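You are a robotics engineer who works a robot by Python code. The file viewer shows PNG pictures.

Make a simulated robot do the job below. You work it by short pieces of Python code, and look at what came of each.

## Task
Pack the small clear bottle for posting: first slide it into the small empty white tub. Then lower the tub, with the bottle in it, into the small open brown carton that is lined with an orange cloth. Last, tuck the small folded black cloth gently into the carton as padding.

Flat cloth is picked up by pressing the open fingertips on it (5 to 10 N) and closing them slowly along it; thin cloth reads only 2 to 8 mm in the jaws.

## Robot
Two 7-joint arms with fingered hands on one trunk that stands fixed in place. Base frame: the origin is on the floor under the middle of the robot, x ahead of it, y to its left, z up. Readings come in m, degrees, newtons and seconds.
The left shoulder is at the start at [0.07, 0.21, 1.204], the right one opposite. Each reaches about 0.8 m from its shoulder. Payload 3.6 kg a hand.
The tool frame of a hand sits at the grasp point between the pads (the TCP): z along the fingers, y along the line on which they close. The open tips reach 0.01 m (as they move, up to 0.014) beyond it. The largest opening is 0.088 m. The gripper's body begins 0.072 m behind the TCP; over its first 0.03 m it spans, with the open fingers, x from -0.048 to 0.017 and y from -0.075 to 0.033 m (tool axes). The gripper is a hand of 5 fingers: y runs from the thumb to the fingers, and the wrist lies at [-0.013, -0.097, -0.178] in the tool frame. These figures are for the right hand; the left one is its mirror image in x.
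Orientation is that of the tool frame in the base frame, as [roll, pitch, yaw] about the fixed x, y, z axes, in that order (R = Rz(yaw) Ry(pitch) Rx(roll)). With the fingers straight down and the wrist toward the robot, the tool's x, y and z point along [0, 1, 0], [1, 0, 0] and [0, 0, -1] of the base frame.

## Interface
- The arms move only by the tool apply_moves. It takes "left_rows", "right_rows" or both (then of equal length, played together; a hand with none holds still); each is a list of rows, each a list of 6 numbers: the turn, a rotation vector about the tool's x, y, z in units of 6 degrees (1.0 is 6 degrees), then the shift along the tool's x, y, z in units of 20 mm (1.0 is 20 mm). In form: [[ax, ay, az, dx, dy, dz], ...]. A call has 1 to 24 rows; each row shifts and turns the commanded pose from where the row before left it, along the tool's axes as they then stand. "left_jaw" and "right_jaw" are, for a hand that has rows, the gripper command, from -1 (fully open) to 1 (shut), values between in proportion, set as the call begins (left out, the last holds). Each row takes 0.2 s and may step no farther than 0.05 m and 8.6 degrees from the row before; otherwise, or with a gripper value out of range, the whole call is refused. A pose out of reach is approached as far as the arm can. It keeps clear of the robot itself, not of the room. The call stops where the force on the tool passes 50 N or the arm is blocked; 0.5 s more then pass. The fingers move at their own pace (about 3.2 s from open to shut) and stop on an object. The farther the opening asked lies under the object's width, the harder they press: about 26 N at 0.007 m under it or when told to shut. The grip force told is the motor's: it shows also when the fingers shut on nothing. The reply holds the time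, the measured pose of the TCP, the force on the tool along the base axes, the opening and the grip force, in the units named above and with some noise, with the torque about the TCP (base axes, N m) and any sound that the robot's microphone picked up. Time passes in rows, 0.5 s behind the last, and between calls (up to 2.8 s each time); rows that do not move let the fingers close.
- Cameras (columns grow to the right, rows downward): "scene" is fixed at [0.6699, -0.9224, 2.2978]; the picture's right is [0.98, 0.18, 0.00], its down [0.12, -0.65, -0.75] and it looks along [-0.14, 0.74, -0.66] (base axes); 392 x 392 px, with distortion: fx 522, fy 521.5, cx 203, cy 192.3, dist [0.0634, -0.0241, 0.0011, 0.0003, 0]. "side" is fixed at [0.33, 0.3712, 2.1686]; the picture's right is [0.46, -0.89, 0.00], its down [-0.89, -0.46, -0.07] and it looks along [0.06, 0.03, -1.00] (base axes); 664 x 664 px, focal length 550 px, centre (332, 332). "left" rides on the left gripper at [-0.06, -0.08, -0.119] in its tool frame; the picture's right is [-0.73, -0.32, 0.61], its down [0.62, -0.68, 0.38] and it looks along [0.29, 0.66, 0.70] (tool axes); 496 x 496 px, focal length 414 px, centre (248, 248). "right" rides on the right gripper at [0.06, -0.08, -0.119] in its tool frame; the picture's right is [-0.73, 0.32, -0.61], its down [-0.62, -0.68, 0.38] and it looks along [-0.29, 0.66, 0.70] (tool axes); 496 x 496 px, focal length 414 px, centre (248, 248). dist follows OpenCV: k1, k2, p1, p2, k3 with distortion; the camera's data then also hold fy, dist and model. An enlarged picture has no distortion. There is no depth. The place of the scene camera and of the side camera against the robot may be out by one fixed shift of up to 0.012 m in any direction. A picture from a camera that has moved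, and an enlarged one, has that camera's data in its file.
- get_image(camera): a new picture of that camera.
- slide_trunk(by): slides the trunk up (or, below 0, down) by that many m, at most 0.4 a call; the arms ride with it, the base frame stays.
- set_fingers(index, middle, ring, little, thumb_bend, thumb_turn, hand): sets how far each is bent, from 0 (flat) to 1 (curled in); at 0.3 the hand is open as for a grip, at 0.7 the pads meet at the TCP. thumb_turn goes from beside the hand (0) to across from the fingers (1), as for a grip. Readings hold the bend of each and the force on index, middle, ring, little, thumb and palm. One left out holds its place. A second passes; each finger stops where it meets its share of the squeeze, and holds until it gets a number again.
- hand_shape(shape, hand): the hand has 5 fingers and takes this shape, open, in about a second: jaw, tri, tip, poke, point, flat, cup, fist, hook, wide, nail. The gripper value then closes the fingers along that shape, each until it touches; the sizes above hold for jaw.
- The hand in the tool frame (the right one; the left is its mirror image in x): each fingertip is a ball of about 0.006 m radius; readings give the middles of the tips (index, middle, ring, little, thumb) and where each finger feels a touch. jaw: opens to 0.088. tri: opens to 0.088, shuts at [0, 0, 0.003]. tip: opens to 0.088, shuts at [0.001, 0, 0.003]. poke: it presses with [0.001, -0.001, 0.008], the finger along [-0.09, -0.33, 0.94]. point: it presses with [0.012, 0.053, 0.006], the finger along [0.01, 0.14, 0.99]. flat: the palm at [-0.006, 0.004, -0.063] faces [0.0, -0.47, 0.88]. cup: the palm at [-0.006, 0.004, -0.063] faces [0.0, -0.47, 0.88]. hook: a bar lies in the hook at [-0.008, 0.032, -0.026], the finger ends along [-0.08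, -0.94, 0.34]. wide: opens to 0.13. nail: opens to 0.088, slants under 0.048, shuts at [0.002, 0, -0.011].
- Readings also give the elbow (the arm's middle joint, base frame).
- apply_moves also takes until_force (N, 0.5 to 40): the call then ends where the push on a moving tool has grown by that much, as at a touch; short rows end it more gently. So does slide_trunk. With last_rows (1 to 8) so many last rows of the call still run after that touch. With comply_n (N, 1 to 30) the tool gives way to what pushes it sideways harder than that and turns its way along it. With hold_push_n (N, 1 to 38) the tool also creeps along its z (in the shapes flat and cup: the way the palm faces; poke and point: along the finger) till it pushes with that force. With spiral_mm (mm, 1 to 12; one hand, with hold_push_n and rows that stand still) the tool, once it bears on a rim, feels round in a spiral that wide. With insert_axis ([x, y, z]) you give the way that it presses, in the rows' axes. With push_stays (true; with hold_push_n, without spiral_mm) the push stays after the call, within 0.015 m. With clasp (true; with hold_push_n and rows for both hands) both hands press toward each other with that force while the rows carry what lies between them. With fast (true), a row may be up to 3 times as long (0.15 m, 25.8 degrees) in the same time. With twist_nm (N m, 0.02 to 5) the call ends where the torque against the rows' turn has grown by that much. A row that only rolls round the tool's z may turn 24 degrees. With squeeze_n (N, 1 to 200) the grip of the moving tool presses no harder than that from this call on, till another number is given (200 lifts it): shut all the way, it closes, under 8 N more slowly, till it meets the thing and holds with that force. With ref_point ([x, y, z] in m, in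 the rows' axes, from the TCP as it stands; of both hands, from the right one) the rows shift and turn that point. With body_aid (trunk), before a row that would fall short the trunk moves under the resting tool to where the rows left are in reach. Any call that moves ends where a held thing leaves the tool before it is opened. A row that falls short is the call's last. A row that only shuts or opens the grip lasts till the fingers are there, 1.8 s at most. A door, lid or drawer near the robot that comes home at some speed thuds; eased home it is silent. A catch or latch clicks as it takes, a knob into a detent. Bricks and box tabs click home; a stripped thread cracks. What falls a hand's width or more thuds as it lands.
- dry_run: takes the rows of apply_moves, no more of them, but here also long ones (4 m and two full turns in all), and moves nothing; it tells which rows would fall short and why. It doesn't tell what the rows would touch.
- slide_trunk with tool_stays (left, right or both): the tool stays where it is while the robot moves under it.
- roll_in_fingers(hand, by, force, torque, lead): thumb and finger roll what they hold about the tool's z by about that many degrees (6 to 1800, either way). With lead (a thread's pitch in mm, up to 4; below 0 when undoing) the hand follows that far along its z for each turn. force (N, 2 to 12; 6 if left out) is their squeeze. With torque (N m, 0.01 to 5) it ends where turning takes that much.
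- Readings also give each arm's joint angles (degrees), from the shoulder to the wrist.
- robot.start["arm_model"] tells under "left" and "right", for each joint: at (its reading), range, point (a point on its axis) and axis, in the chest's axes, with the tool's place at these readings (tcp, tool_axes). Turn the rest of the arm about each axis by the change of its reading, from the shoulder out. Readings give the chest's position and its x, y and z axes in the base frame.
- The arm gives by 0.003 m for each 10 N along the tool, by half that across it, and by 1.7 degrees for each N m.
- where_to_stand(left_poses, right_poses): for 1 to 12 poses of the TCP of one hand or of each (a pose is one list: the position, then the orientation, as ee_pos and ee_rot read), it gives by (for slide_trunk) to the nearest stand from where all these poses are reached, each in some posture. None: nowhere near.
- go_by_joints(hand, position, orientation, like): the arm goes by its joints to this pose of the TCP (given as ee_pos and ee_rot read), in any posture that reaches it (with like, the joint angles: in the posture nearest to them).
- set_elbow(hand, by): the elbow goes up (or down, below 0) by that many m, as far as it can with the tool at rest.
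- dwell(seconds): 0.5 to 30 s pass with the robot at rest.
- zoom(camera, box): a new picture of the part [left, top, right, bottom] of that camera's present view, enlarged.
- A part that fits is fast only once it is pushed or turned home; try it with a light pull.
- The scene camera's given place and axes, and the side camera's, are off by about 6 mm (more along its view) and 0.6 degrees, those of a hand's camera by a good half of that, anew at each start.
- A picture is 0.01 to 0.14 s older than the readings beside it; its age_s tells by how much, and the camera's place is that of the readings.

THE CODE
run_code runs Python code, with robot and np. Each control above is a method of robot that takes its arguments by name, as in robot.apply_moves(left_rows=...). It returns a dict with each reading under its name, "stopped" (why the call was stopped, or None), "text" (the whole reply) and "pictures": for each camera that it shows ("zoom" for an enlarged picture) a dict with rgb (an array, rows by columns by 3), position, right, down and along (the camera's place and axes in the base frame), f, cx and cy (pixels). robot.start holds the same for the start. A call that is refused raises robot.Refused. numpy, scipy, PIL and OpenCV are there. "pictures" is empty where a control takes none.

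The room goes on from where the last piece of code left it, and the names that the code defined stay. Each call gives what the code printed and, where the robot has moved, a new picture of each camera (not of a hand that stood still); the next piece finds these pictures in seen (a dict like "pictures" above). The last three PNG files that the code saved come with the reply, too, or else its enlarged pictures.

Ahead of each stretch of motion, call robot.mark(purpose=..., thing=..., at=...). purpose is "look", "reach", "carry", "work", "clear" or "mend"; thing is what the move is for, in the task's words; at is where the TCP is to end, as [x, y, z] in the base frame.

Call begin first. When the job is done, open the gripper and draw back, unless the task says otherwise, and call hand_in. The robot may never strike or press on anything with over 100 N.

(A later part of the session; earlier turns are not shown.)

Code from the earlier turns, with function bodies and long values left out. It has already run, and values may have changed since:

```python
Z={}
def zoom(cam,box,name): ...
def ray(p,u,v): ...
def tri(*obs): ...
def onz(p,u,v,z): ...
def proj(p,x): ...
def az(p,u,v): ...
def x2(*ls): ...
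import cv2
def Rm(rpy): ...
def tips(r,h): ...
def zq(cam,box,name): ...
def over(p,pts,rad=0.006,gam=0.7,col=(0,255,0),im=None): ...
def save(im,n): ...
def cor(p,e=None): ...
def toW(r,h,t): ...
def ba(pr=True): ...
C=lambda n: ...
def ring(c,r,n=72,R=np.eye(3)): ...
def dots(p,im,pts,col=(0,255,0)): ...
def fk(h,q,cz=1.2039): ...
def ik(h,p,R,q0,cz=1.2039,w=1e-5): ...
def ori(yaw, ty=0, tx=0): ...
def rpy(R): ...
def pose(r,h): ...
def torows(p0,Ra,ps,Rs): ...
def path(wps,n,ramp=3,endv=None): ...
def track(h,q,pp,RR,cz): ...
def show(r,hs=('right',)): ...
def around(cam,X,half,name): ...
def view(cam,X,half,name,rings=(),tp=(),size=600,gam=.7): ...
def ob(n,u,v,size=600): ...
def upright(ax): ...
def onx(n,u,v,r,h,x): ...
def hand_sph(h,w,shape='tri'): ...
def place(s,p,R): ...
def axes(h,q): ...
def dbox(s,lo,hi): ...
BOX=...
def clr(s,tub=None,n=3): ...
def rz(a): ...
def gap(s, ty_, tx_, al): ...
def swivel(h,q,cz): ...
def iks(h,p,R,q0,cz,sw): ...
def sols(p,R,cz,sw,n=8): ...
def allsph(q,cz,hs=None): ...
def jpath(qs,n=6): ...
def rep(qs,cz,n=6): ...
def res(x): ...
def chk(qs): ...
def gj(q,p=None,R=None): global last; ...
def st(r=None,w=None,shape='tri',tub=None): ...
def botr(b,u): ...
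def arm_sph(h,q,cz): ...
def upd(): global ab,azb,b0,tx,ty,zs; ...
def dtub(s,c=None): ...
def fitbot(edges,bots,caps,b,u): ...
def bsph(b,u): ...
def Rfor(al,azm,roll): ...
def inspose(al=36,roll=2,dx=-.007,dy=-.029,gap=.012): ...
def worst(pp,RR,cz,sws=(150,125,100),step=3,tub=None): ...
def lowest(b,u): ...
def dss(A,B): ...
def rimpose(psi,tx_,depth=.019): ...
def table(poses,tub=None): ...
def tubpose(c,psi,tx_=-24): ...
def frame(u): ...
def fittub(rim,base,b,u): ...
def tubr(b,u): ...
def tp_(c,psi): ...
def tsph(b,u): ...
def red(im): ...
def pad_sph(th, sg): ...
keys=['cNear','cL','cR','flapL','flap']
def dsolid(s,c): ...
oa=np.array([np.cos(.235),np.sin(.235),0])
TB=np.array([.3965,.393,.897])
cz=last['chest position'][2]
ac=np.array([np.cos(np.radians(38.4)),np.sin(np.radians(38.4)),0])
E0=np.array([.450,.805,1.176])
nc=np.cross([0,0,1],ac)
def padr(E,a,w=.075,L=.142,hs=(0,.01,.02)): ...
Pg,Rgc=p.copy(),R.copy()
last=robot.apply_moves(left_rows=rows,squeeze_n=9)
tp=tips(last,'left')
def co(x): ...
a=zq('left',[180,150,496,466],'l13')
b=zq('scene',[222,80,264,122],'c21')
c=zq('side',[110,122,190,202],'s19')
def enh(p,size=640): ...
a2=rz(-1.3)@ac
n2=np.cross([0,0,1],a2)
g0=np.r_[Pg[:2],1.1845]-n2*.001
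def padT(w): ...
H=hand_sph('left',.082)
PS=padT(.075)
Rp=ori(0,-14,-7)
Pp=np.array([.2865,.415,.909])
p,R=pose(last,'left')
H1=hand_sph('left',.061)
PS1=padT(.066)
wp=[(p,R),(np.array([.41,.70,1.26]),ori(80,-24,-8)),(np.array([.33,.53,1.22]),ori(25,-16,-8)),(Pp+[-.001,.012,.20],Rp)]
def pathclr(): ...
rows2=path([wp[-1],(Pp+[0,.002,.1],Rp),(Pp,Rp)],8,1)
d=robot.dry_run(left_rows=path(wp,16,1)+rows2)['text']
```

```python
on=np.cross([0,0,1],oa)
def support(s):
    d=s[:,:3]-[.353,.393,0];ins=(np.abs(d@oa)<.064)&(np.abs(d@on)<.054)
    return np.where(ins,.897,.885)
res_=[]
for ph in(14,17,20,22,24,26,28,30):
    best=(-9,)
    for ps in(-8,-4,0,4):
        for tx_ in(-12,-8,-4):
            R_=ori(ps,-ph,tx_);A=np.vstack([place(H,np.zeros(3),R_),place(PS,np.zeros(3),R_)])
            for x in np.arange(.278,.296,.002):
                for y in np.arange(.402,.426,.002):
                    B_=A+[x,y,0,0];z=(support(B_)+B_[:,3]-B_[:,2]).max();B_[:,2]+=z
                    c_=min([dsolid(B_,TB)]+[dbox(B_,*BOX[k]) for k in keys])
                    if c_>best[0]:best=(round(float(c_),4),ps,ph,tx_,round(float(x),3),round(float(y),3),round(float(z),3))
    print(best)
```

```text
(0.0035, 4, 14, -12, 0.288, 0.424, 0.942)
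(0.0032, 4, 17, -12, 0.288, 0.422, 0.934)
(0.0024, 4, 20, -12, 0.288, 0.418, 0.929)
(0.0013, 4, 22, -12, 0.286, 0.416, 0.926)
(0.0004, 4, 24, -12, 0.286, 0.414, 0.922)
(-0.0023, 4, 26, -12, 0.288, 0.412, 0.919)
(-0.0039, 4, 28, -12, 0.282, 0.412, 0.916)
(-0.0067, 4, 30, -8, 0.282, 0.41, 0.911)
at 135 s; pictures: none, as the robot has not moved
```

```python
BOX['flapL']=([.225,.492,.968],[.478,.5,.98])
for i,(y_,z_) in enumerate(((.497,.99),(.501,1.0),(.506,1.01),(.511,1.022))):BOX['fL%d'%i]=([.225,y_,z_-.011],[.478,y_+.006,z_])
keys=['cNear','cL','cR','flapL','flap','fL0','fL1','fL2','fL3']
for ph in(20,23,26,29):
    best=(-9,)
    for ps in(-4,0,4):
        for tx_ in(-12,-8):
            R_=ori(ps,-ph,tx_);A=np.vstack([place(H,np.zeros(3),R_),place(PS,np.zeros(3),R_)])
            for x in np.arange(.282,.293,.002):
                for y in np.arange(.408,.426,.002):
                    B_=A+[x,y,0,0];z=(support(B_)+B_[:,3]-B_[:,2]).max();B_[:,2]+=z
                    c_=min([dsolid(B_,TB)]+[dbox(B_,*BOX[k]) for k in keys])
                    if c_>best[0]:best=(round(float(c_),4),ps,ph,tx_,round(float(x),3),round(float(y),3),round(float(z),3),clr(B_,TB,6))
    print(best)
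Rp=ori(2,-22,-10);Pp=np.array([.286,.417,.926])
wp=[(p,R),(np.array([.41,.70,1.26]),ori(80,-28,-8)),(np.array([.33,.53,1.22]),ori(25,-24,-10)),(Pp+[-.002,.014,.17],Rp)]
rows=path(wp,24,3);pc=pathclr();print(path.mx,min(pc,key=lambda t:t[1]))
d=robot.dry_run(left_rows=path(wp,16,1)+path([wp[-1],(Pp,Rp)],8,1))['text'];print(d[:100])
if d.startswith('every') and min(t[1] for t in pc)>.012:
    robot.mark(purpose='carry',thing='small folded black cloth',at=[float(v) for v in Pp])
    last=robot.apply_moves(left_rows=rows);show(last,('left',));st(tub=TB)
    p,R=pose(last,'left');tp=tips(last,'left');pts=place(PS1,p,R)[[0,2,33,35],:3]
    save(np.hstack([view('side',p,90,'s14',[ring(x,.01) for x in pts],tp,gam=.55),view('scene',p,40,'c16',[ring(x,.01) for x in pts],tp,gam=.55)]),'o1')
```

```text
(0.0025, 0, 20, -8, 0.286, 0.416, 0.927, [('tub', 0.002), ('cNear', 0.002), ('stack', 0.003), ('flapL', 0.004), ('cR', 0.005), ('cL', 0.006)])
(0.0009, 4, 23, -12, 0.288, 0.414, 0.923, [('cR', 0.001), ('tub', 0.001), ('flapL', 0.002), ('cNear', 0.003), ('cL', 0.003), ('stack', 0.004)])
(-0.0022, 4, 26, -8, 0.282, 0.412, 0.917, [('cR', -0.002), ('cNear', -0.002), ('flapL', -0.002), ('cL', -0.001), ('fL0', 0.002), ('stack', 0.004)])
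(-0.005, 4, 29, -8, 0.282, 0.41, 0.913, [('cR', -0.005), ('flapL', -0.005), ('cL', -0.005), ('cNear', -0.004), ('fL0', -0.0), ('fL1', 0.001)])
(np.float64(0.034), np.float64(5.9)) ('flap', 0.021)
every row is in reach
left fingertips at the last pose, as now bent (base frame): [[0.319, 0.412, 0.
t 140.3 stopped None chest [0.0018, -0.0008, 1.3609]
  left ee_pos [0.2822, 0.4308, 1.0977]
  left ee_rot [170.2, 22.0, 92.2]
  left wrist_force [0.0, 0.0, -0.4]
  left moment [0.02, -0.01, 0.02]
  left grip_width 0.0604
  left finger_force 8.7
  left bend [0.45, 0.46, 1.0, 1.0, 0.41, 0.99]
  left finger forces [3.5, 2.9, 0.0, 0.0, 6.6, 0.0]
  left fingertips [[-0.0066, 0.0333, 0.0039], [0.0065, 0.0334, 0.004], [0.0204, -0.0035, -0.0547], [0.0306, -0.0037, -0.0597], [0.0001, -0.0354, 0.0028]]
  left joint angles [103.0, 136.8, -119.2, 126.6, 101.4, -35.7, -12.5]
  left elbow [-0.127, 0.4382, 1.3]
  > left_touch: [[-0.0068, 0.0301, 0.0044], [0.0065, 0.0295, 0.005], -, -, [0.0, -0.0321, 0.0034]]
  > left joints allow a turn about the tool's z of: [100.0, -10.0]
swivel 89 arm [('canl', 0.149), ('fL3', 0.184), ('flap', 0.188)] hand [('tub', 0.084), ('fL3', 0.097), ('fL2', 0.104)]
at 140 s; pictures: scene, left, side, o1.png
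```

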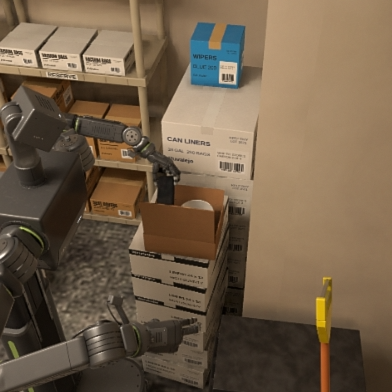

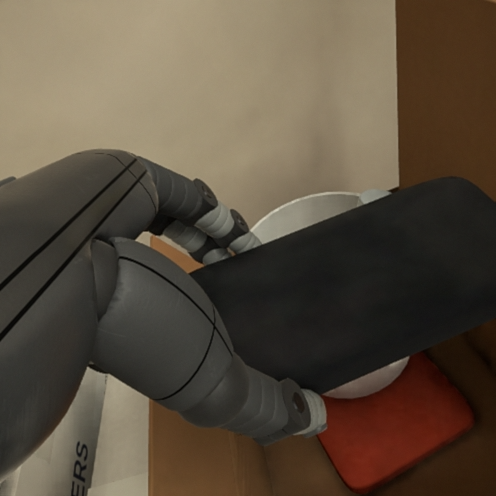

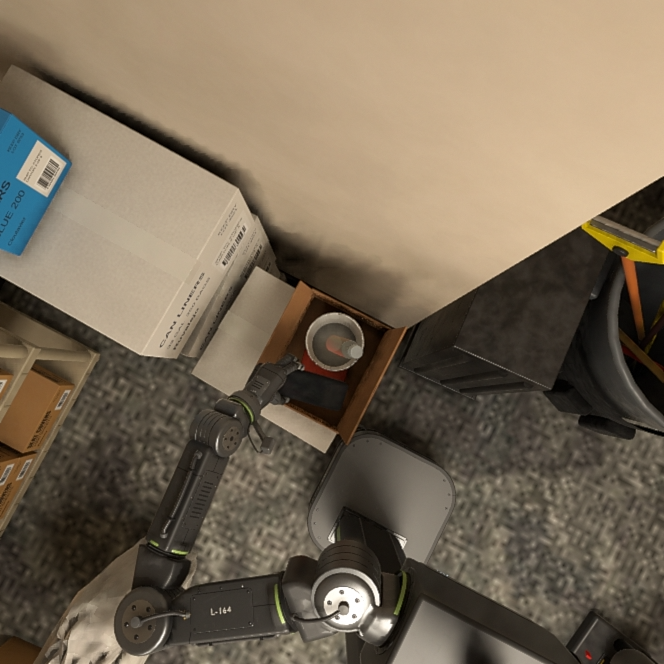

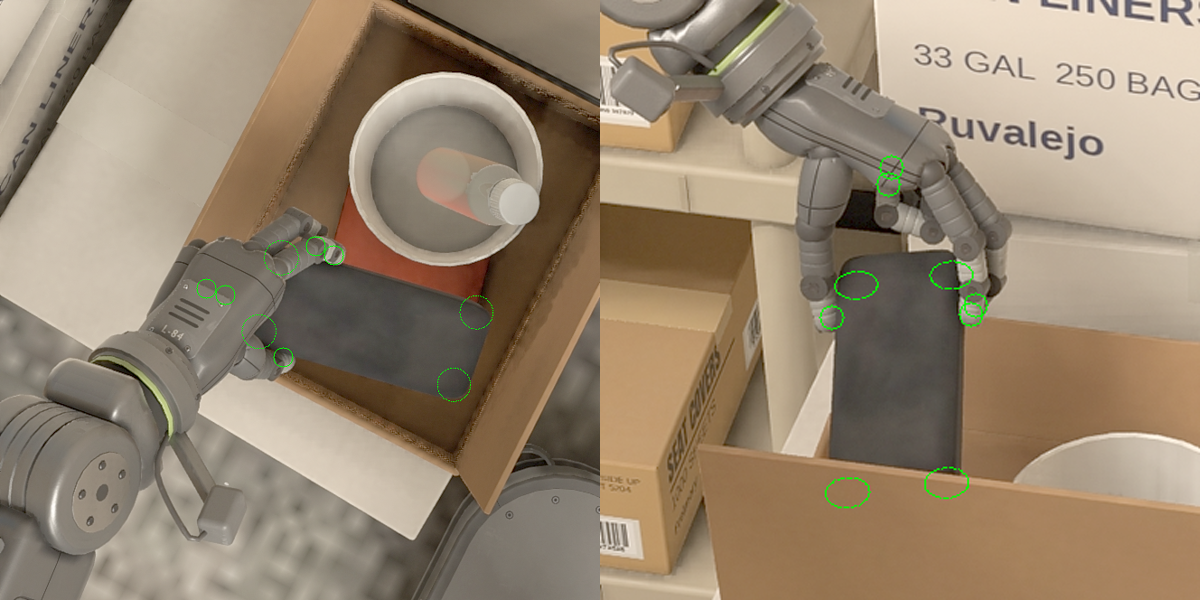

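```python
Rp=ori(-2,-21,-9);Pp=np.array([.2855,.4155,.922])
wp=[(p,R),(np.array([.283,.418,1.0]),Rp),(np.array([.285,.416,.955]),Rp)]
rows=path(wp,12,3);pc=pathclr();print(pc)
rows2=path([wp[-1],(Pp,Rp)],9,2);print(pathclr())
d=robot.dry_run(left_rows=rows+rows2)['text'];print(d[:100])
if d.startswith('every') and min(t[1] for t in pc)>.003:
    last=robot.apply_moves(left_rows=rows);print(last['left_ee_pos'],last['left_wrist_force'],last['stopped'],last['left_finger forces'])
    if not last['stopped'] and np.linalg.norm(last['left_wrist_force'])<2.5:
        last=robot.apply_moves(left_rows=path([pose(last,'left'),(Pp,Rp)],9,2),until_force=2)
    show(last,('left',));st(tub=TB)
    p,R=pose(last,'left');tp=tips(last,'left')
    save(np.hstack([view('side',p+[.04,-.02,0],85,'s14',[],tp,gam=.55),view('left',p,240,'l9',[],tp,gam=.5)]),'o1')
```

```text
[('flap', 0.02), ('flap', 0.019), ('flap', 0.017), ('flap', 0.015), ('flap', 0.013), ('flap', 0.011), ('flap', 0.01), ('cR', 0.007), ('cR', 0.006), ('cR', 0.006), ('cR', 0.005), ('cR', 0.005)]
[('cR', 0.005), ('cR', 0.005), ('cR', 0.005), ('cR', 0.005), ('cR', 0.005), ('cR', 0.005), ('flapL', 0.004), ('stack', 0.002), ('stack', 0.0)]
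left hand would fall short: row 16, 17, 18, 19, 20 (row 16: joint 2, 3 at its end (1 is at the shoul
at 140 s; pictures: scene, side
```

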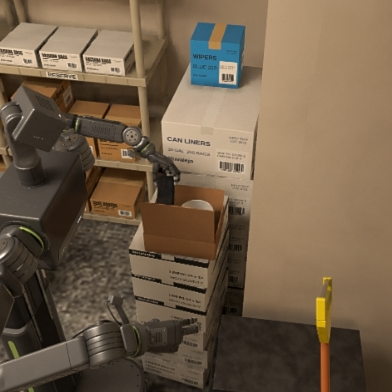

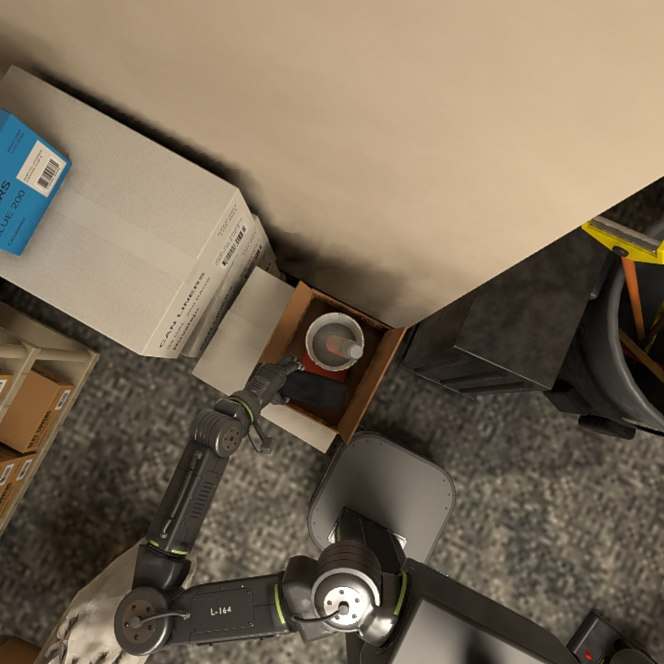

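```python
print('bag top',tri((C('sd'),175,545),(C('c0'),8,200)))
p,R=pose(last,'left')
wp=[(p,R),(np.array([.284,.419,1.03]),Rp),(np.array([.2858,.4158,.985]),Rp)]
rows=path(wp,10,3);pc=pathclr();d=robot.dry_run(left_rows=rows)['text'];print(min(t[1] for t in pc),d[:60])
if d.startswith('every') and min(t[1] for t in pc)>.003:
    last=robot.apply_moves(left_rows=rows);print(last['left_ee_pos'],last['left_wrist_force'],last['stopped'],last['left_finger forces'],last['left_elbow'])
    if not last['stopped'] and np.linalg.norm(np.array(last['left_ee_pos'])-wp[-1][0])<.003:
        last=robot.slide_trunk(by=float(.921-last['left_ee_pos'][2]),until_force=2)
    show(last,('left',));st(tub=TB)
    p,R=pose(last,'left');tp=tips(last,'left')
    save(np.hstack([view('side',p+[.04,-.02,0],85,'s14',[],tp,gam=.55),view('left',p,240,'l9',[],tp,gam=.5)]),'o1')
```

```text
bag top (array([-0.288 ,  0.4796,  0.8638]), [0.0972, 0.0972])
0.005 every row is in reach
left fingertips at the last pose, as n
[0.2868, 0.4144, 0.9851] [-0.7, -0.6, 0.1] None [3.6, 2.8, 0.0, 0.0, 6.5, 0.1] [-0.0895, 0.4557, 1.2689]
t 147.7 stopped None chest [0.0006, -0.0004, 1.2995]
  left ee_pos [0.2859, 0.4151, 0.9209]
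  left ee_rot [171.0, 20.9, 88.0]
  left wrist_force [0.4, 0.0, 0.1]
  left moment [0.0, -0.01, 0.01]
  left grip_width 0.0563
  left finger_force 8.4
  left bend [0.45, 0.46, 1.0, 1.0, 0.44, 0.99]
  left finger forces [3.7, 2.9, 0.2, 0.1, 6.6, 0.0]
  left fingertips [[-0.0066, 0.0333, 0.0039], [0.0073, 0.0316, 0.0026], [0.0204, -0.0035, -0.0547], [0.0306, -0.0037, -0.0597], [0.0001, -0.0354, 0.0028]]
  left joint angles [113.5, 130.6, -145.2, 113.9, 104.4, -24.5, -30.6]
  left elbow [-0.0923, 0.4544, 1.2041]
  > left_touch: [[-0.0071, 0.0286, 0.0042], [0.0081, 0.0283, 0.0032], -, -, [-0.0002, -0.0319, 0.0023]]
swivel 81 arm [('fL3', 0.037), ('fL2', 0.042), ('fL1', 0.048)] hand [('flapL', 0.002), ('fL0', 0.002), ('fL2', 0.003)]
at 148 s; pictures: scene, right, left, side, o1.png
```

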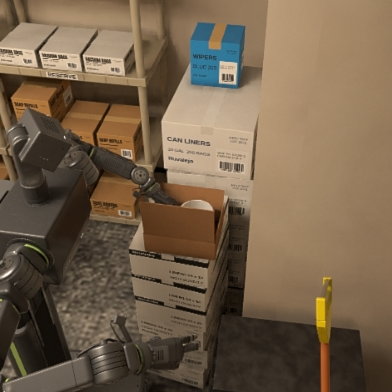

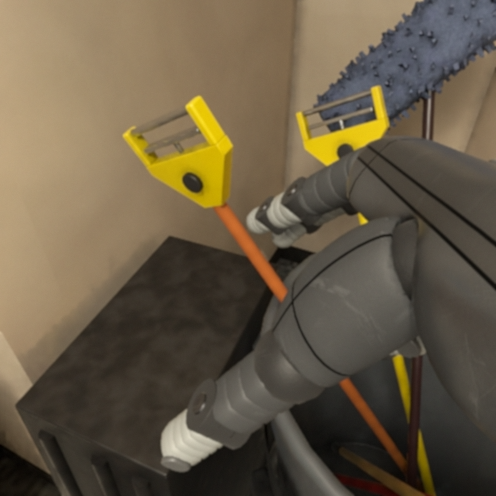

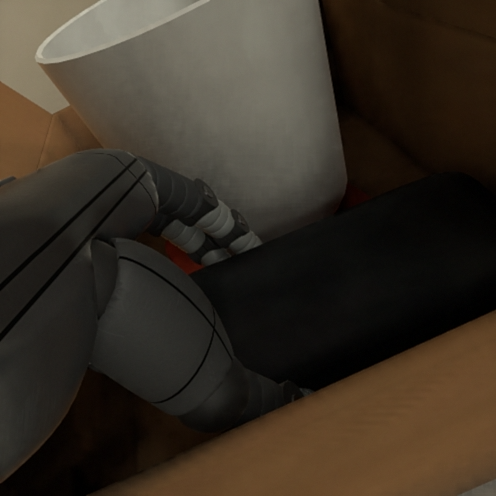

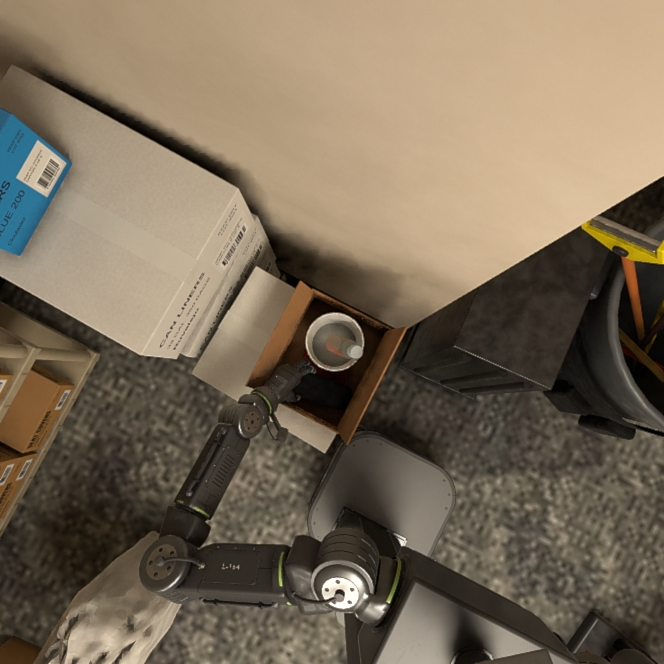

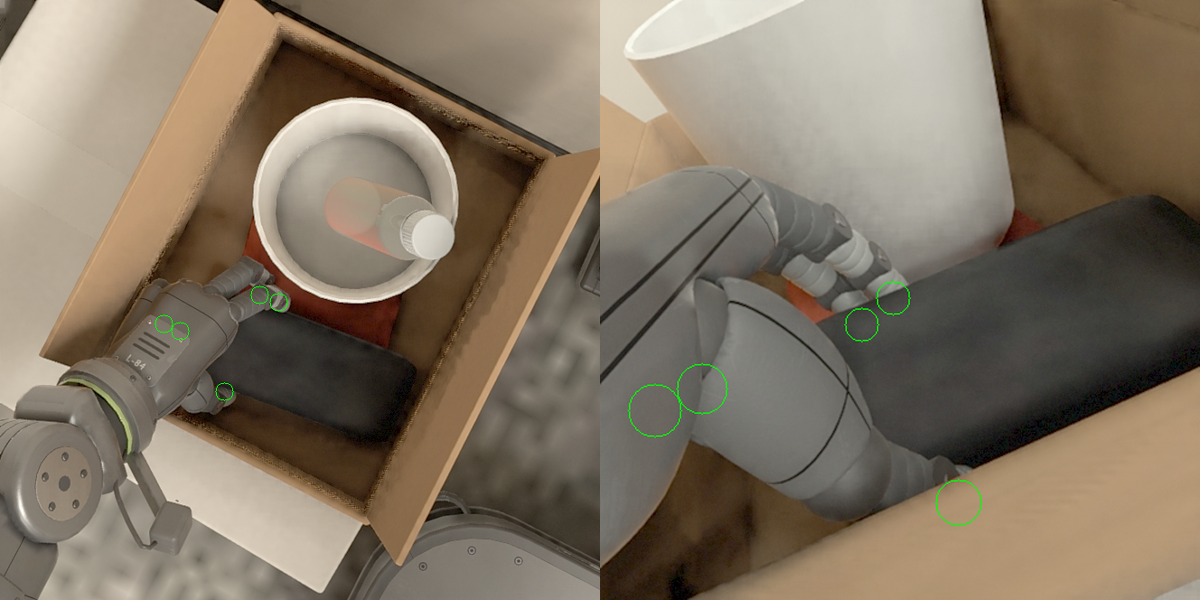

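```python
robot.mark(purpose='clear',thing='small folded black cloth',at=[0.28,0.45,1.17])
last=robot.apply_moves(left_rows=[[0]*6]*3,left_jaw=-.8);show(last,('left',));st(tub=TB)
p,R=pose(last,'left');tp=tips(last,'left')
print([clr(place(hand_sph('left',last['left_grip_width']),p+[0,0,z],R),TB,2) for z in(.02,.04,.06,.08,.1)])
save(np.hstack([view('side',p+[.04,-.02,0],85,'s14',[],tp,gam=.55),view('left',p,240,'l9',[],tp,gam=.5)]),'o1')
```

```text
t 149.7 stopped None chest [0.0005, -0.0004, 1.2995]
  left ee_pos [0.2858, 0.415, 0.9209]
  left ee_rot [171.0, 20.9, 88.0]
  left wrist_force [-0.2, -0.1, -0.3]
  left moment [0.03, -0.01, 0.01]
  left grip_width 0.0797
  left finger_force 0.0
  left bend [0.34, 0.34, 0.95, 0.97, 0.33, 0.97]
  left finger forces [0.0, 0.0, 0.1, 0.0, 0.0, 0.0]
  left fingertips [[-0.0068, 0.0441, 0.0038], [0.0078, 0.0461, 0.0028], [0.0208, -0.0047, -0.0468], [0.0307, -0.0072, -0.0538], [-0.0002, -0.0457, 0.002]]
  left joint angles [113.5, 130.6, -145.2, 114.0, 104.4, -24.5, -30.6]
  left elbow [-0.0923, 0.4544, 1.2041]
  > left_mean force: [0.0, 0.09, -0.06]
  > right_mean force: [0.01, -0.02, -0.07]
  > left joints allow a turn about the tool's z of: [50.0, 0.0]
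swivel 81 arm [('fL3', 0.037), ('fL2', 0.042), ('fL1', 0.048)] hand [('flapL', 0.003), ('fL0', 0.003), ('cNear', 0.003)]
[[('tub', 0.003), ('cNear', 0.003)], [('tub', 0.002), ('cNear', 0.003)], [('tub', 0.001), ('cNear', 0.006)], [('tub', -0.0), ('cNear', 0.02)], [('tub', 0.007), ('cNear', 0.039)]]
at 150 s; pictures: scene, left, side, o1.png
```

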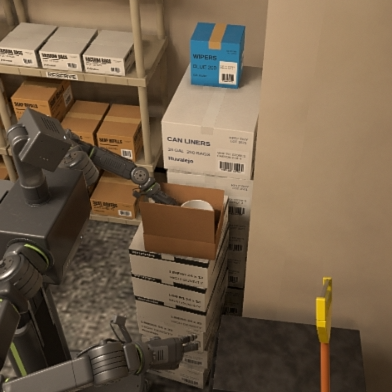

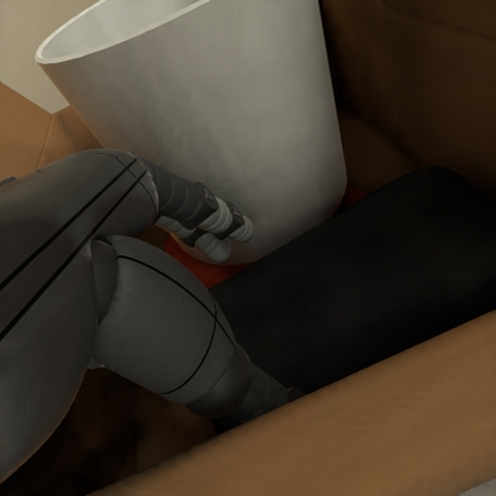

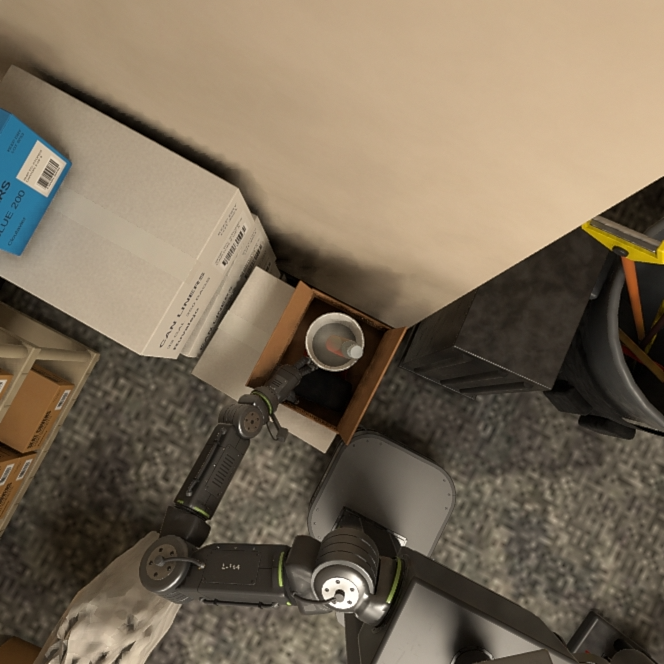

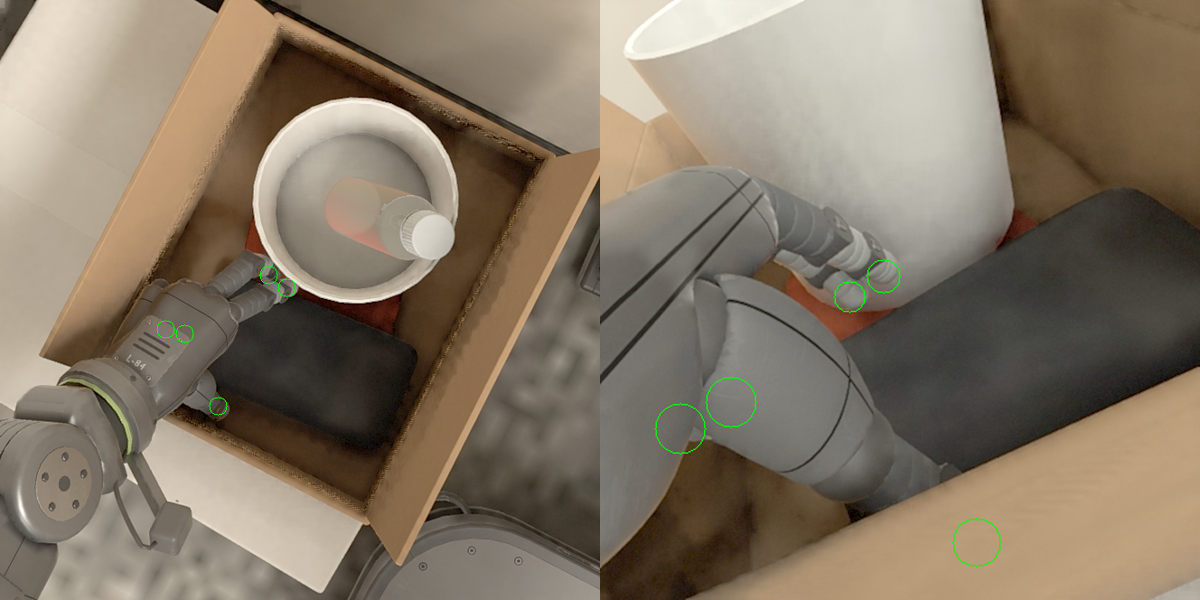

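```python
H2=hand_sph('left',.08)
wpa=[(p,R),(p+[0,.012,.05],R),(p+[-.004,.024,.10],R),(p+[-.012,.034,.135],R)]
rows=path(wpa,10,2);cl=[clr(place(H2,a,b),TB)[0] for a,b in zip(*path.last)];print(cl)
PE=np.array([.25,.50,1.25]);rows2=path([wpa[-1],(PE,ori(10,-12,-12))],9,2);cl2=min(clr(place(hand_sph('left',.088),a,b),TB)[0][1] for a,b in zip(*path.last))
d=robot.dry_run(left_rows=rows+rows2)['text'];print(cl2,d[:150],worst(*path.last,1.2995,(120,90,60),3,TB))
if d.startswith('every') and min(t[1] for t in cl)>=.002 and cl2>.02:
    robot.mark(purpose='clear',thing='small folded black cloth',at=[float(v) for v in PE])
    last=robot.apply_moves(left_rows=rows)
    if not last['stopped']: last=robot.apply_moves(left_rows=rows2,left_jaw=-1)
    show(last,('left',));st(tub=TB)
a=zq('side',[245,255,425,465],'s20');b=zq('scene',[120,165,250,295],'c22')
save(np.hstack([over(a,[],gam=.6),over(Z['s2'],[],gam=.6)]),'o1');save(np.hstack([b['rgb'],Z['c2']['rgb']]),'o2')
```

```text
[('cNear', 0.003), ('cNear', 0.003), ('cNear', 0.003), ('cNear', 0.005), ('tub', 0.006), ('tub', 0.009), ('tub', 0.018), ('tub', 0.032), ('tub', 0.046), ('tub', 0.052)]
0.06 every row is in reach
left fingertips at the last pose, as now bent (base frame): [[0.296, 0.502, 1.256], [0.294, 0.517, 1.254], [0.231, 0.527, 1.289] [(120, ('canl', 0.139), 75, np.float64(0.0)), (90, ('canl', 0.138), 50, np.float64(0.0)), (60, ('canl', 0.138), 42, np.float64(0.002))]
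t 155.0 stopped None chest [-0.0004, 0.0, 1.2974]
  left ee_pos [0.249, 0.4994, 1.2506]
  left ee_rot [168.2, 12.4, 99.9]
  left wrist_force [-0.8, 0.3, -0.7]
  left moment [-0.01, 0.02, -0.01]
  left grip_width 0.0876
  left finger_force 0.0
  left bend [0.3, 0.31, 0.95, 0.96, 0.33, 0.97]
  left finger forces [0.0, 0.1, 0.0, 0.0, 0.0, 0.0]
  left fingertips [[-0.0068, 0.0494, 0.0022], [0.0086, 0.0494, 0.003], [0.0208, -0.0047, -0.0468], [0.0309, -0.0058, -0.0521], [-0.0002, -0.0504, 0.001]]
  left joint angles [90.0, 140.5, -69.3, 124.5, 115.4, -58.6, -0.5]
  left elbow [-0.1509, 0.4286, 1.3078]
  > left joints allow a turn about the tool's z of: [70.0, -120.0]
swivel 101 arm [('flap', 0.181), ('canl', 0.237), ('cR', 0.321)] hand [('canl', 0.159), ('flap', 0.21), ('fL3', 0.212)]
at 155 s; pictures: scene, left, side, o1.png, o2.png
```

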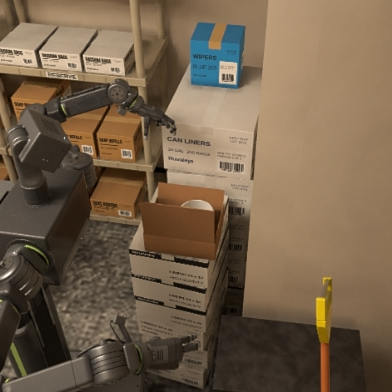

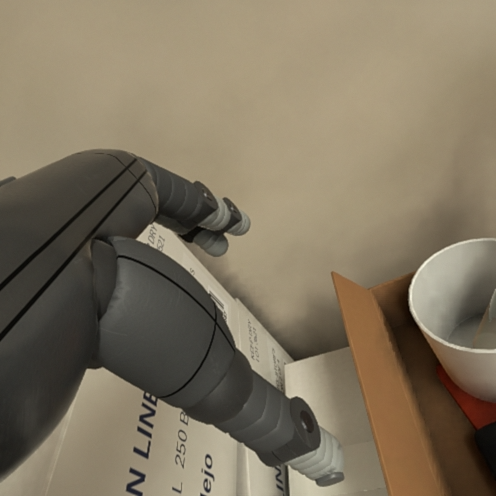

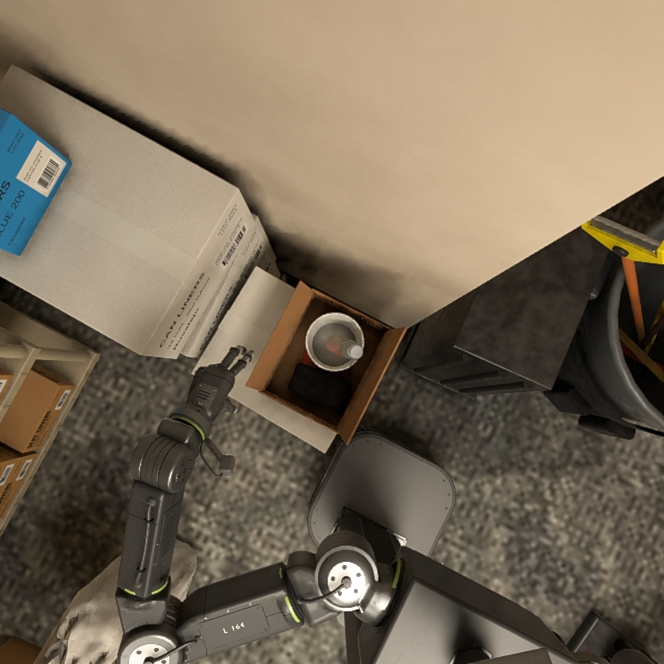

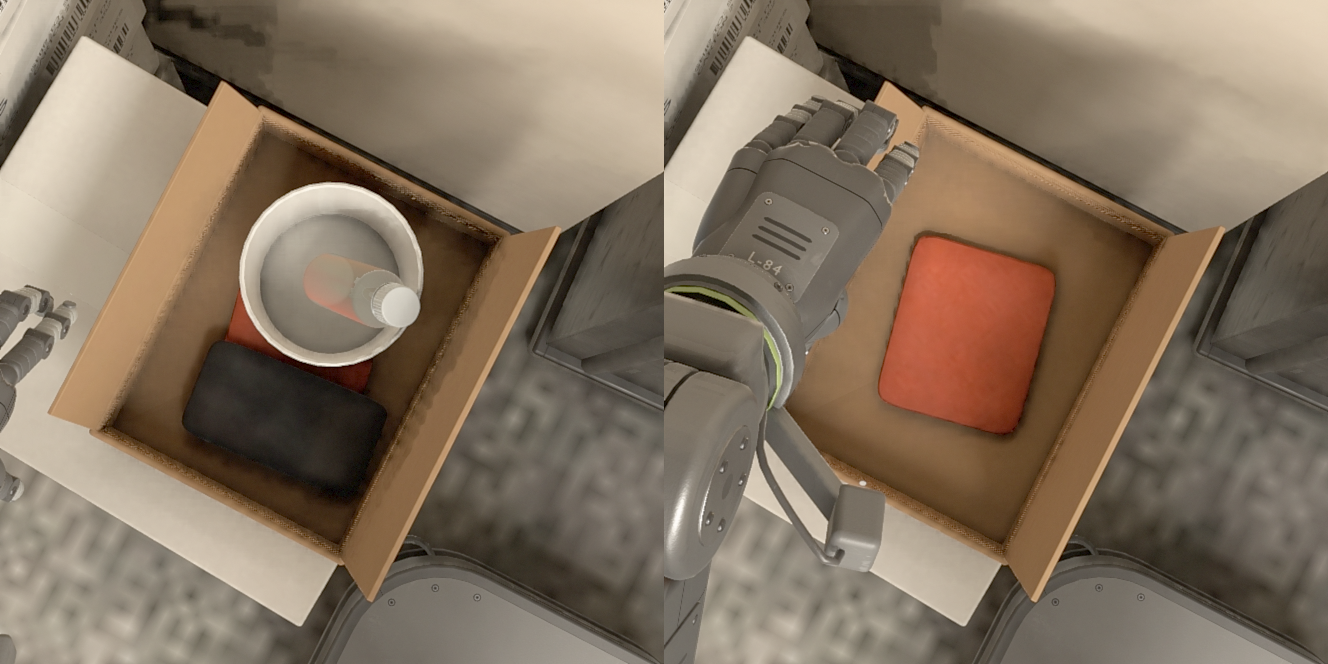

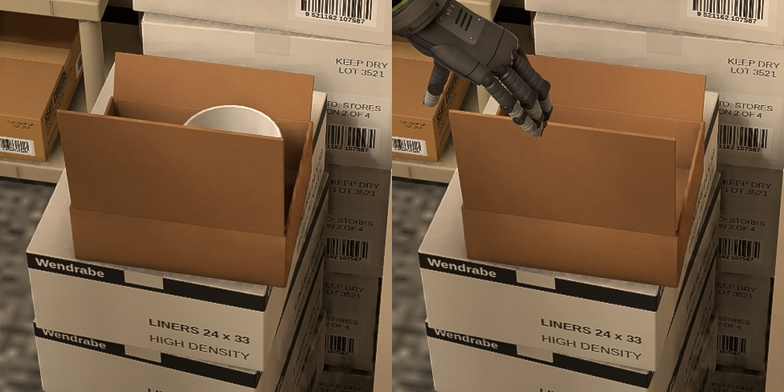

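Request:
hand_in()

```text
Handed in.
```

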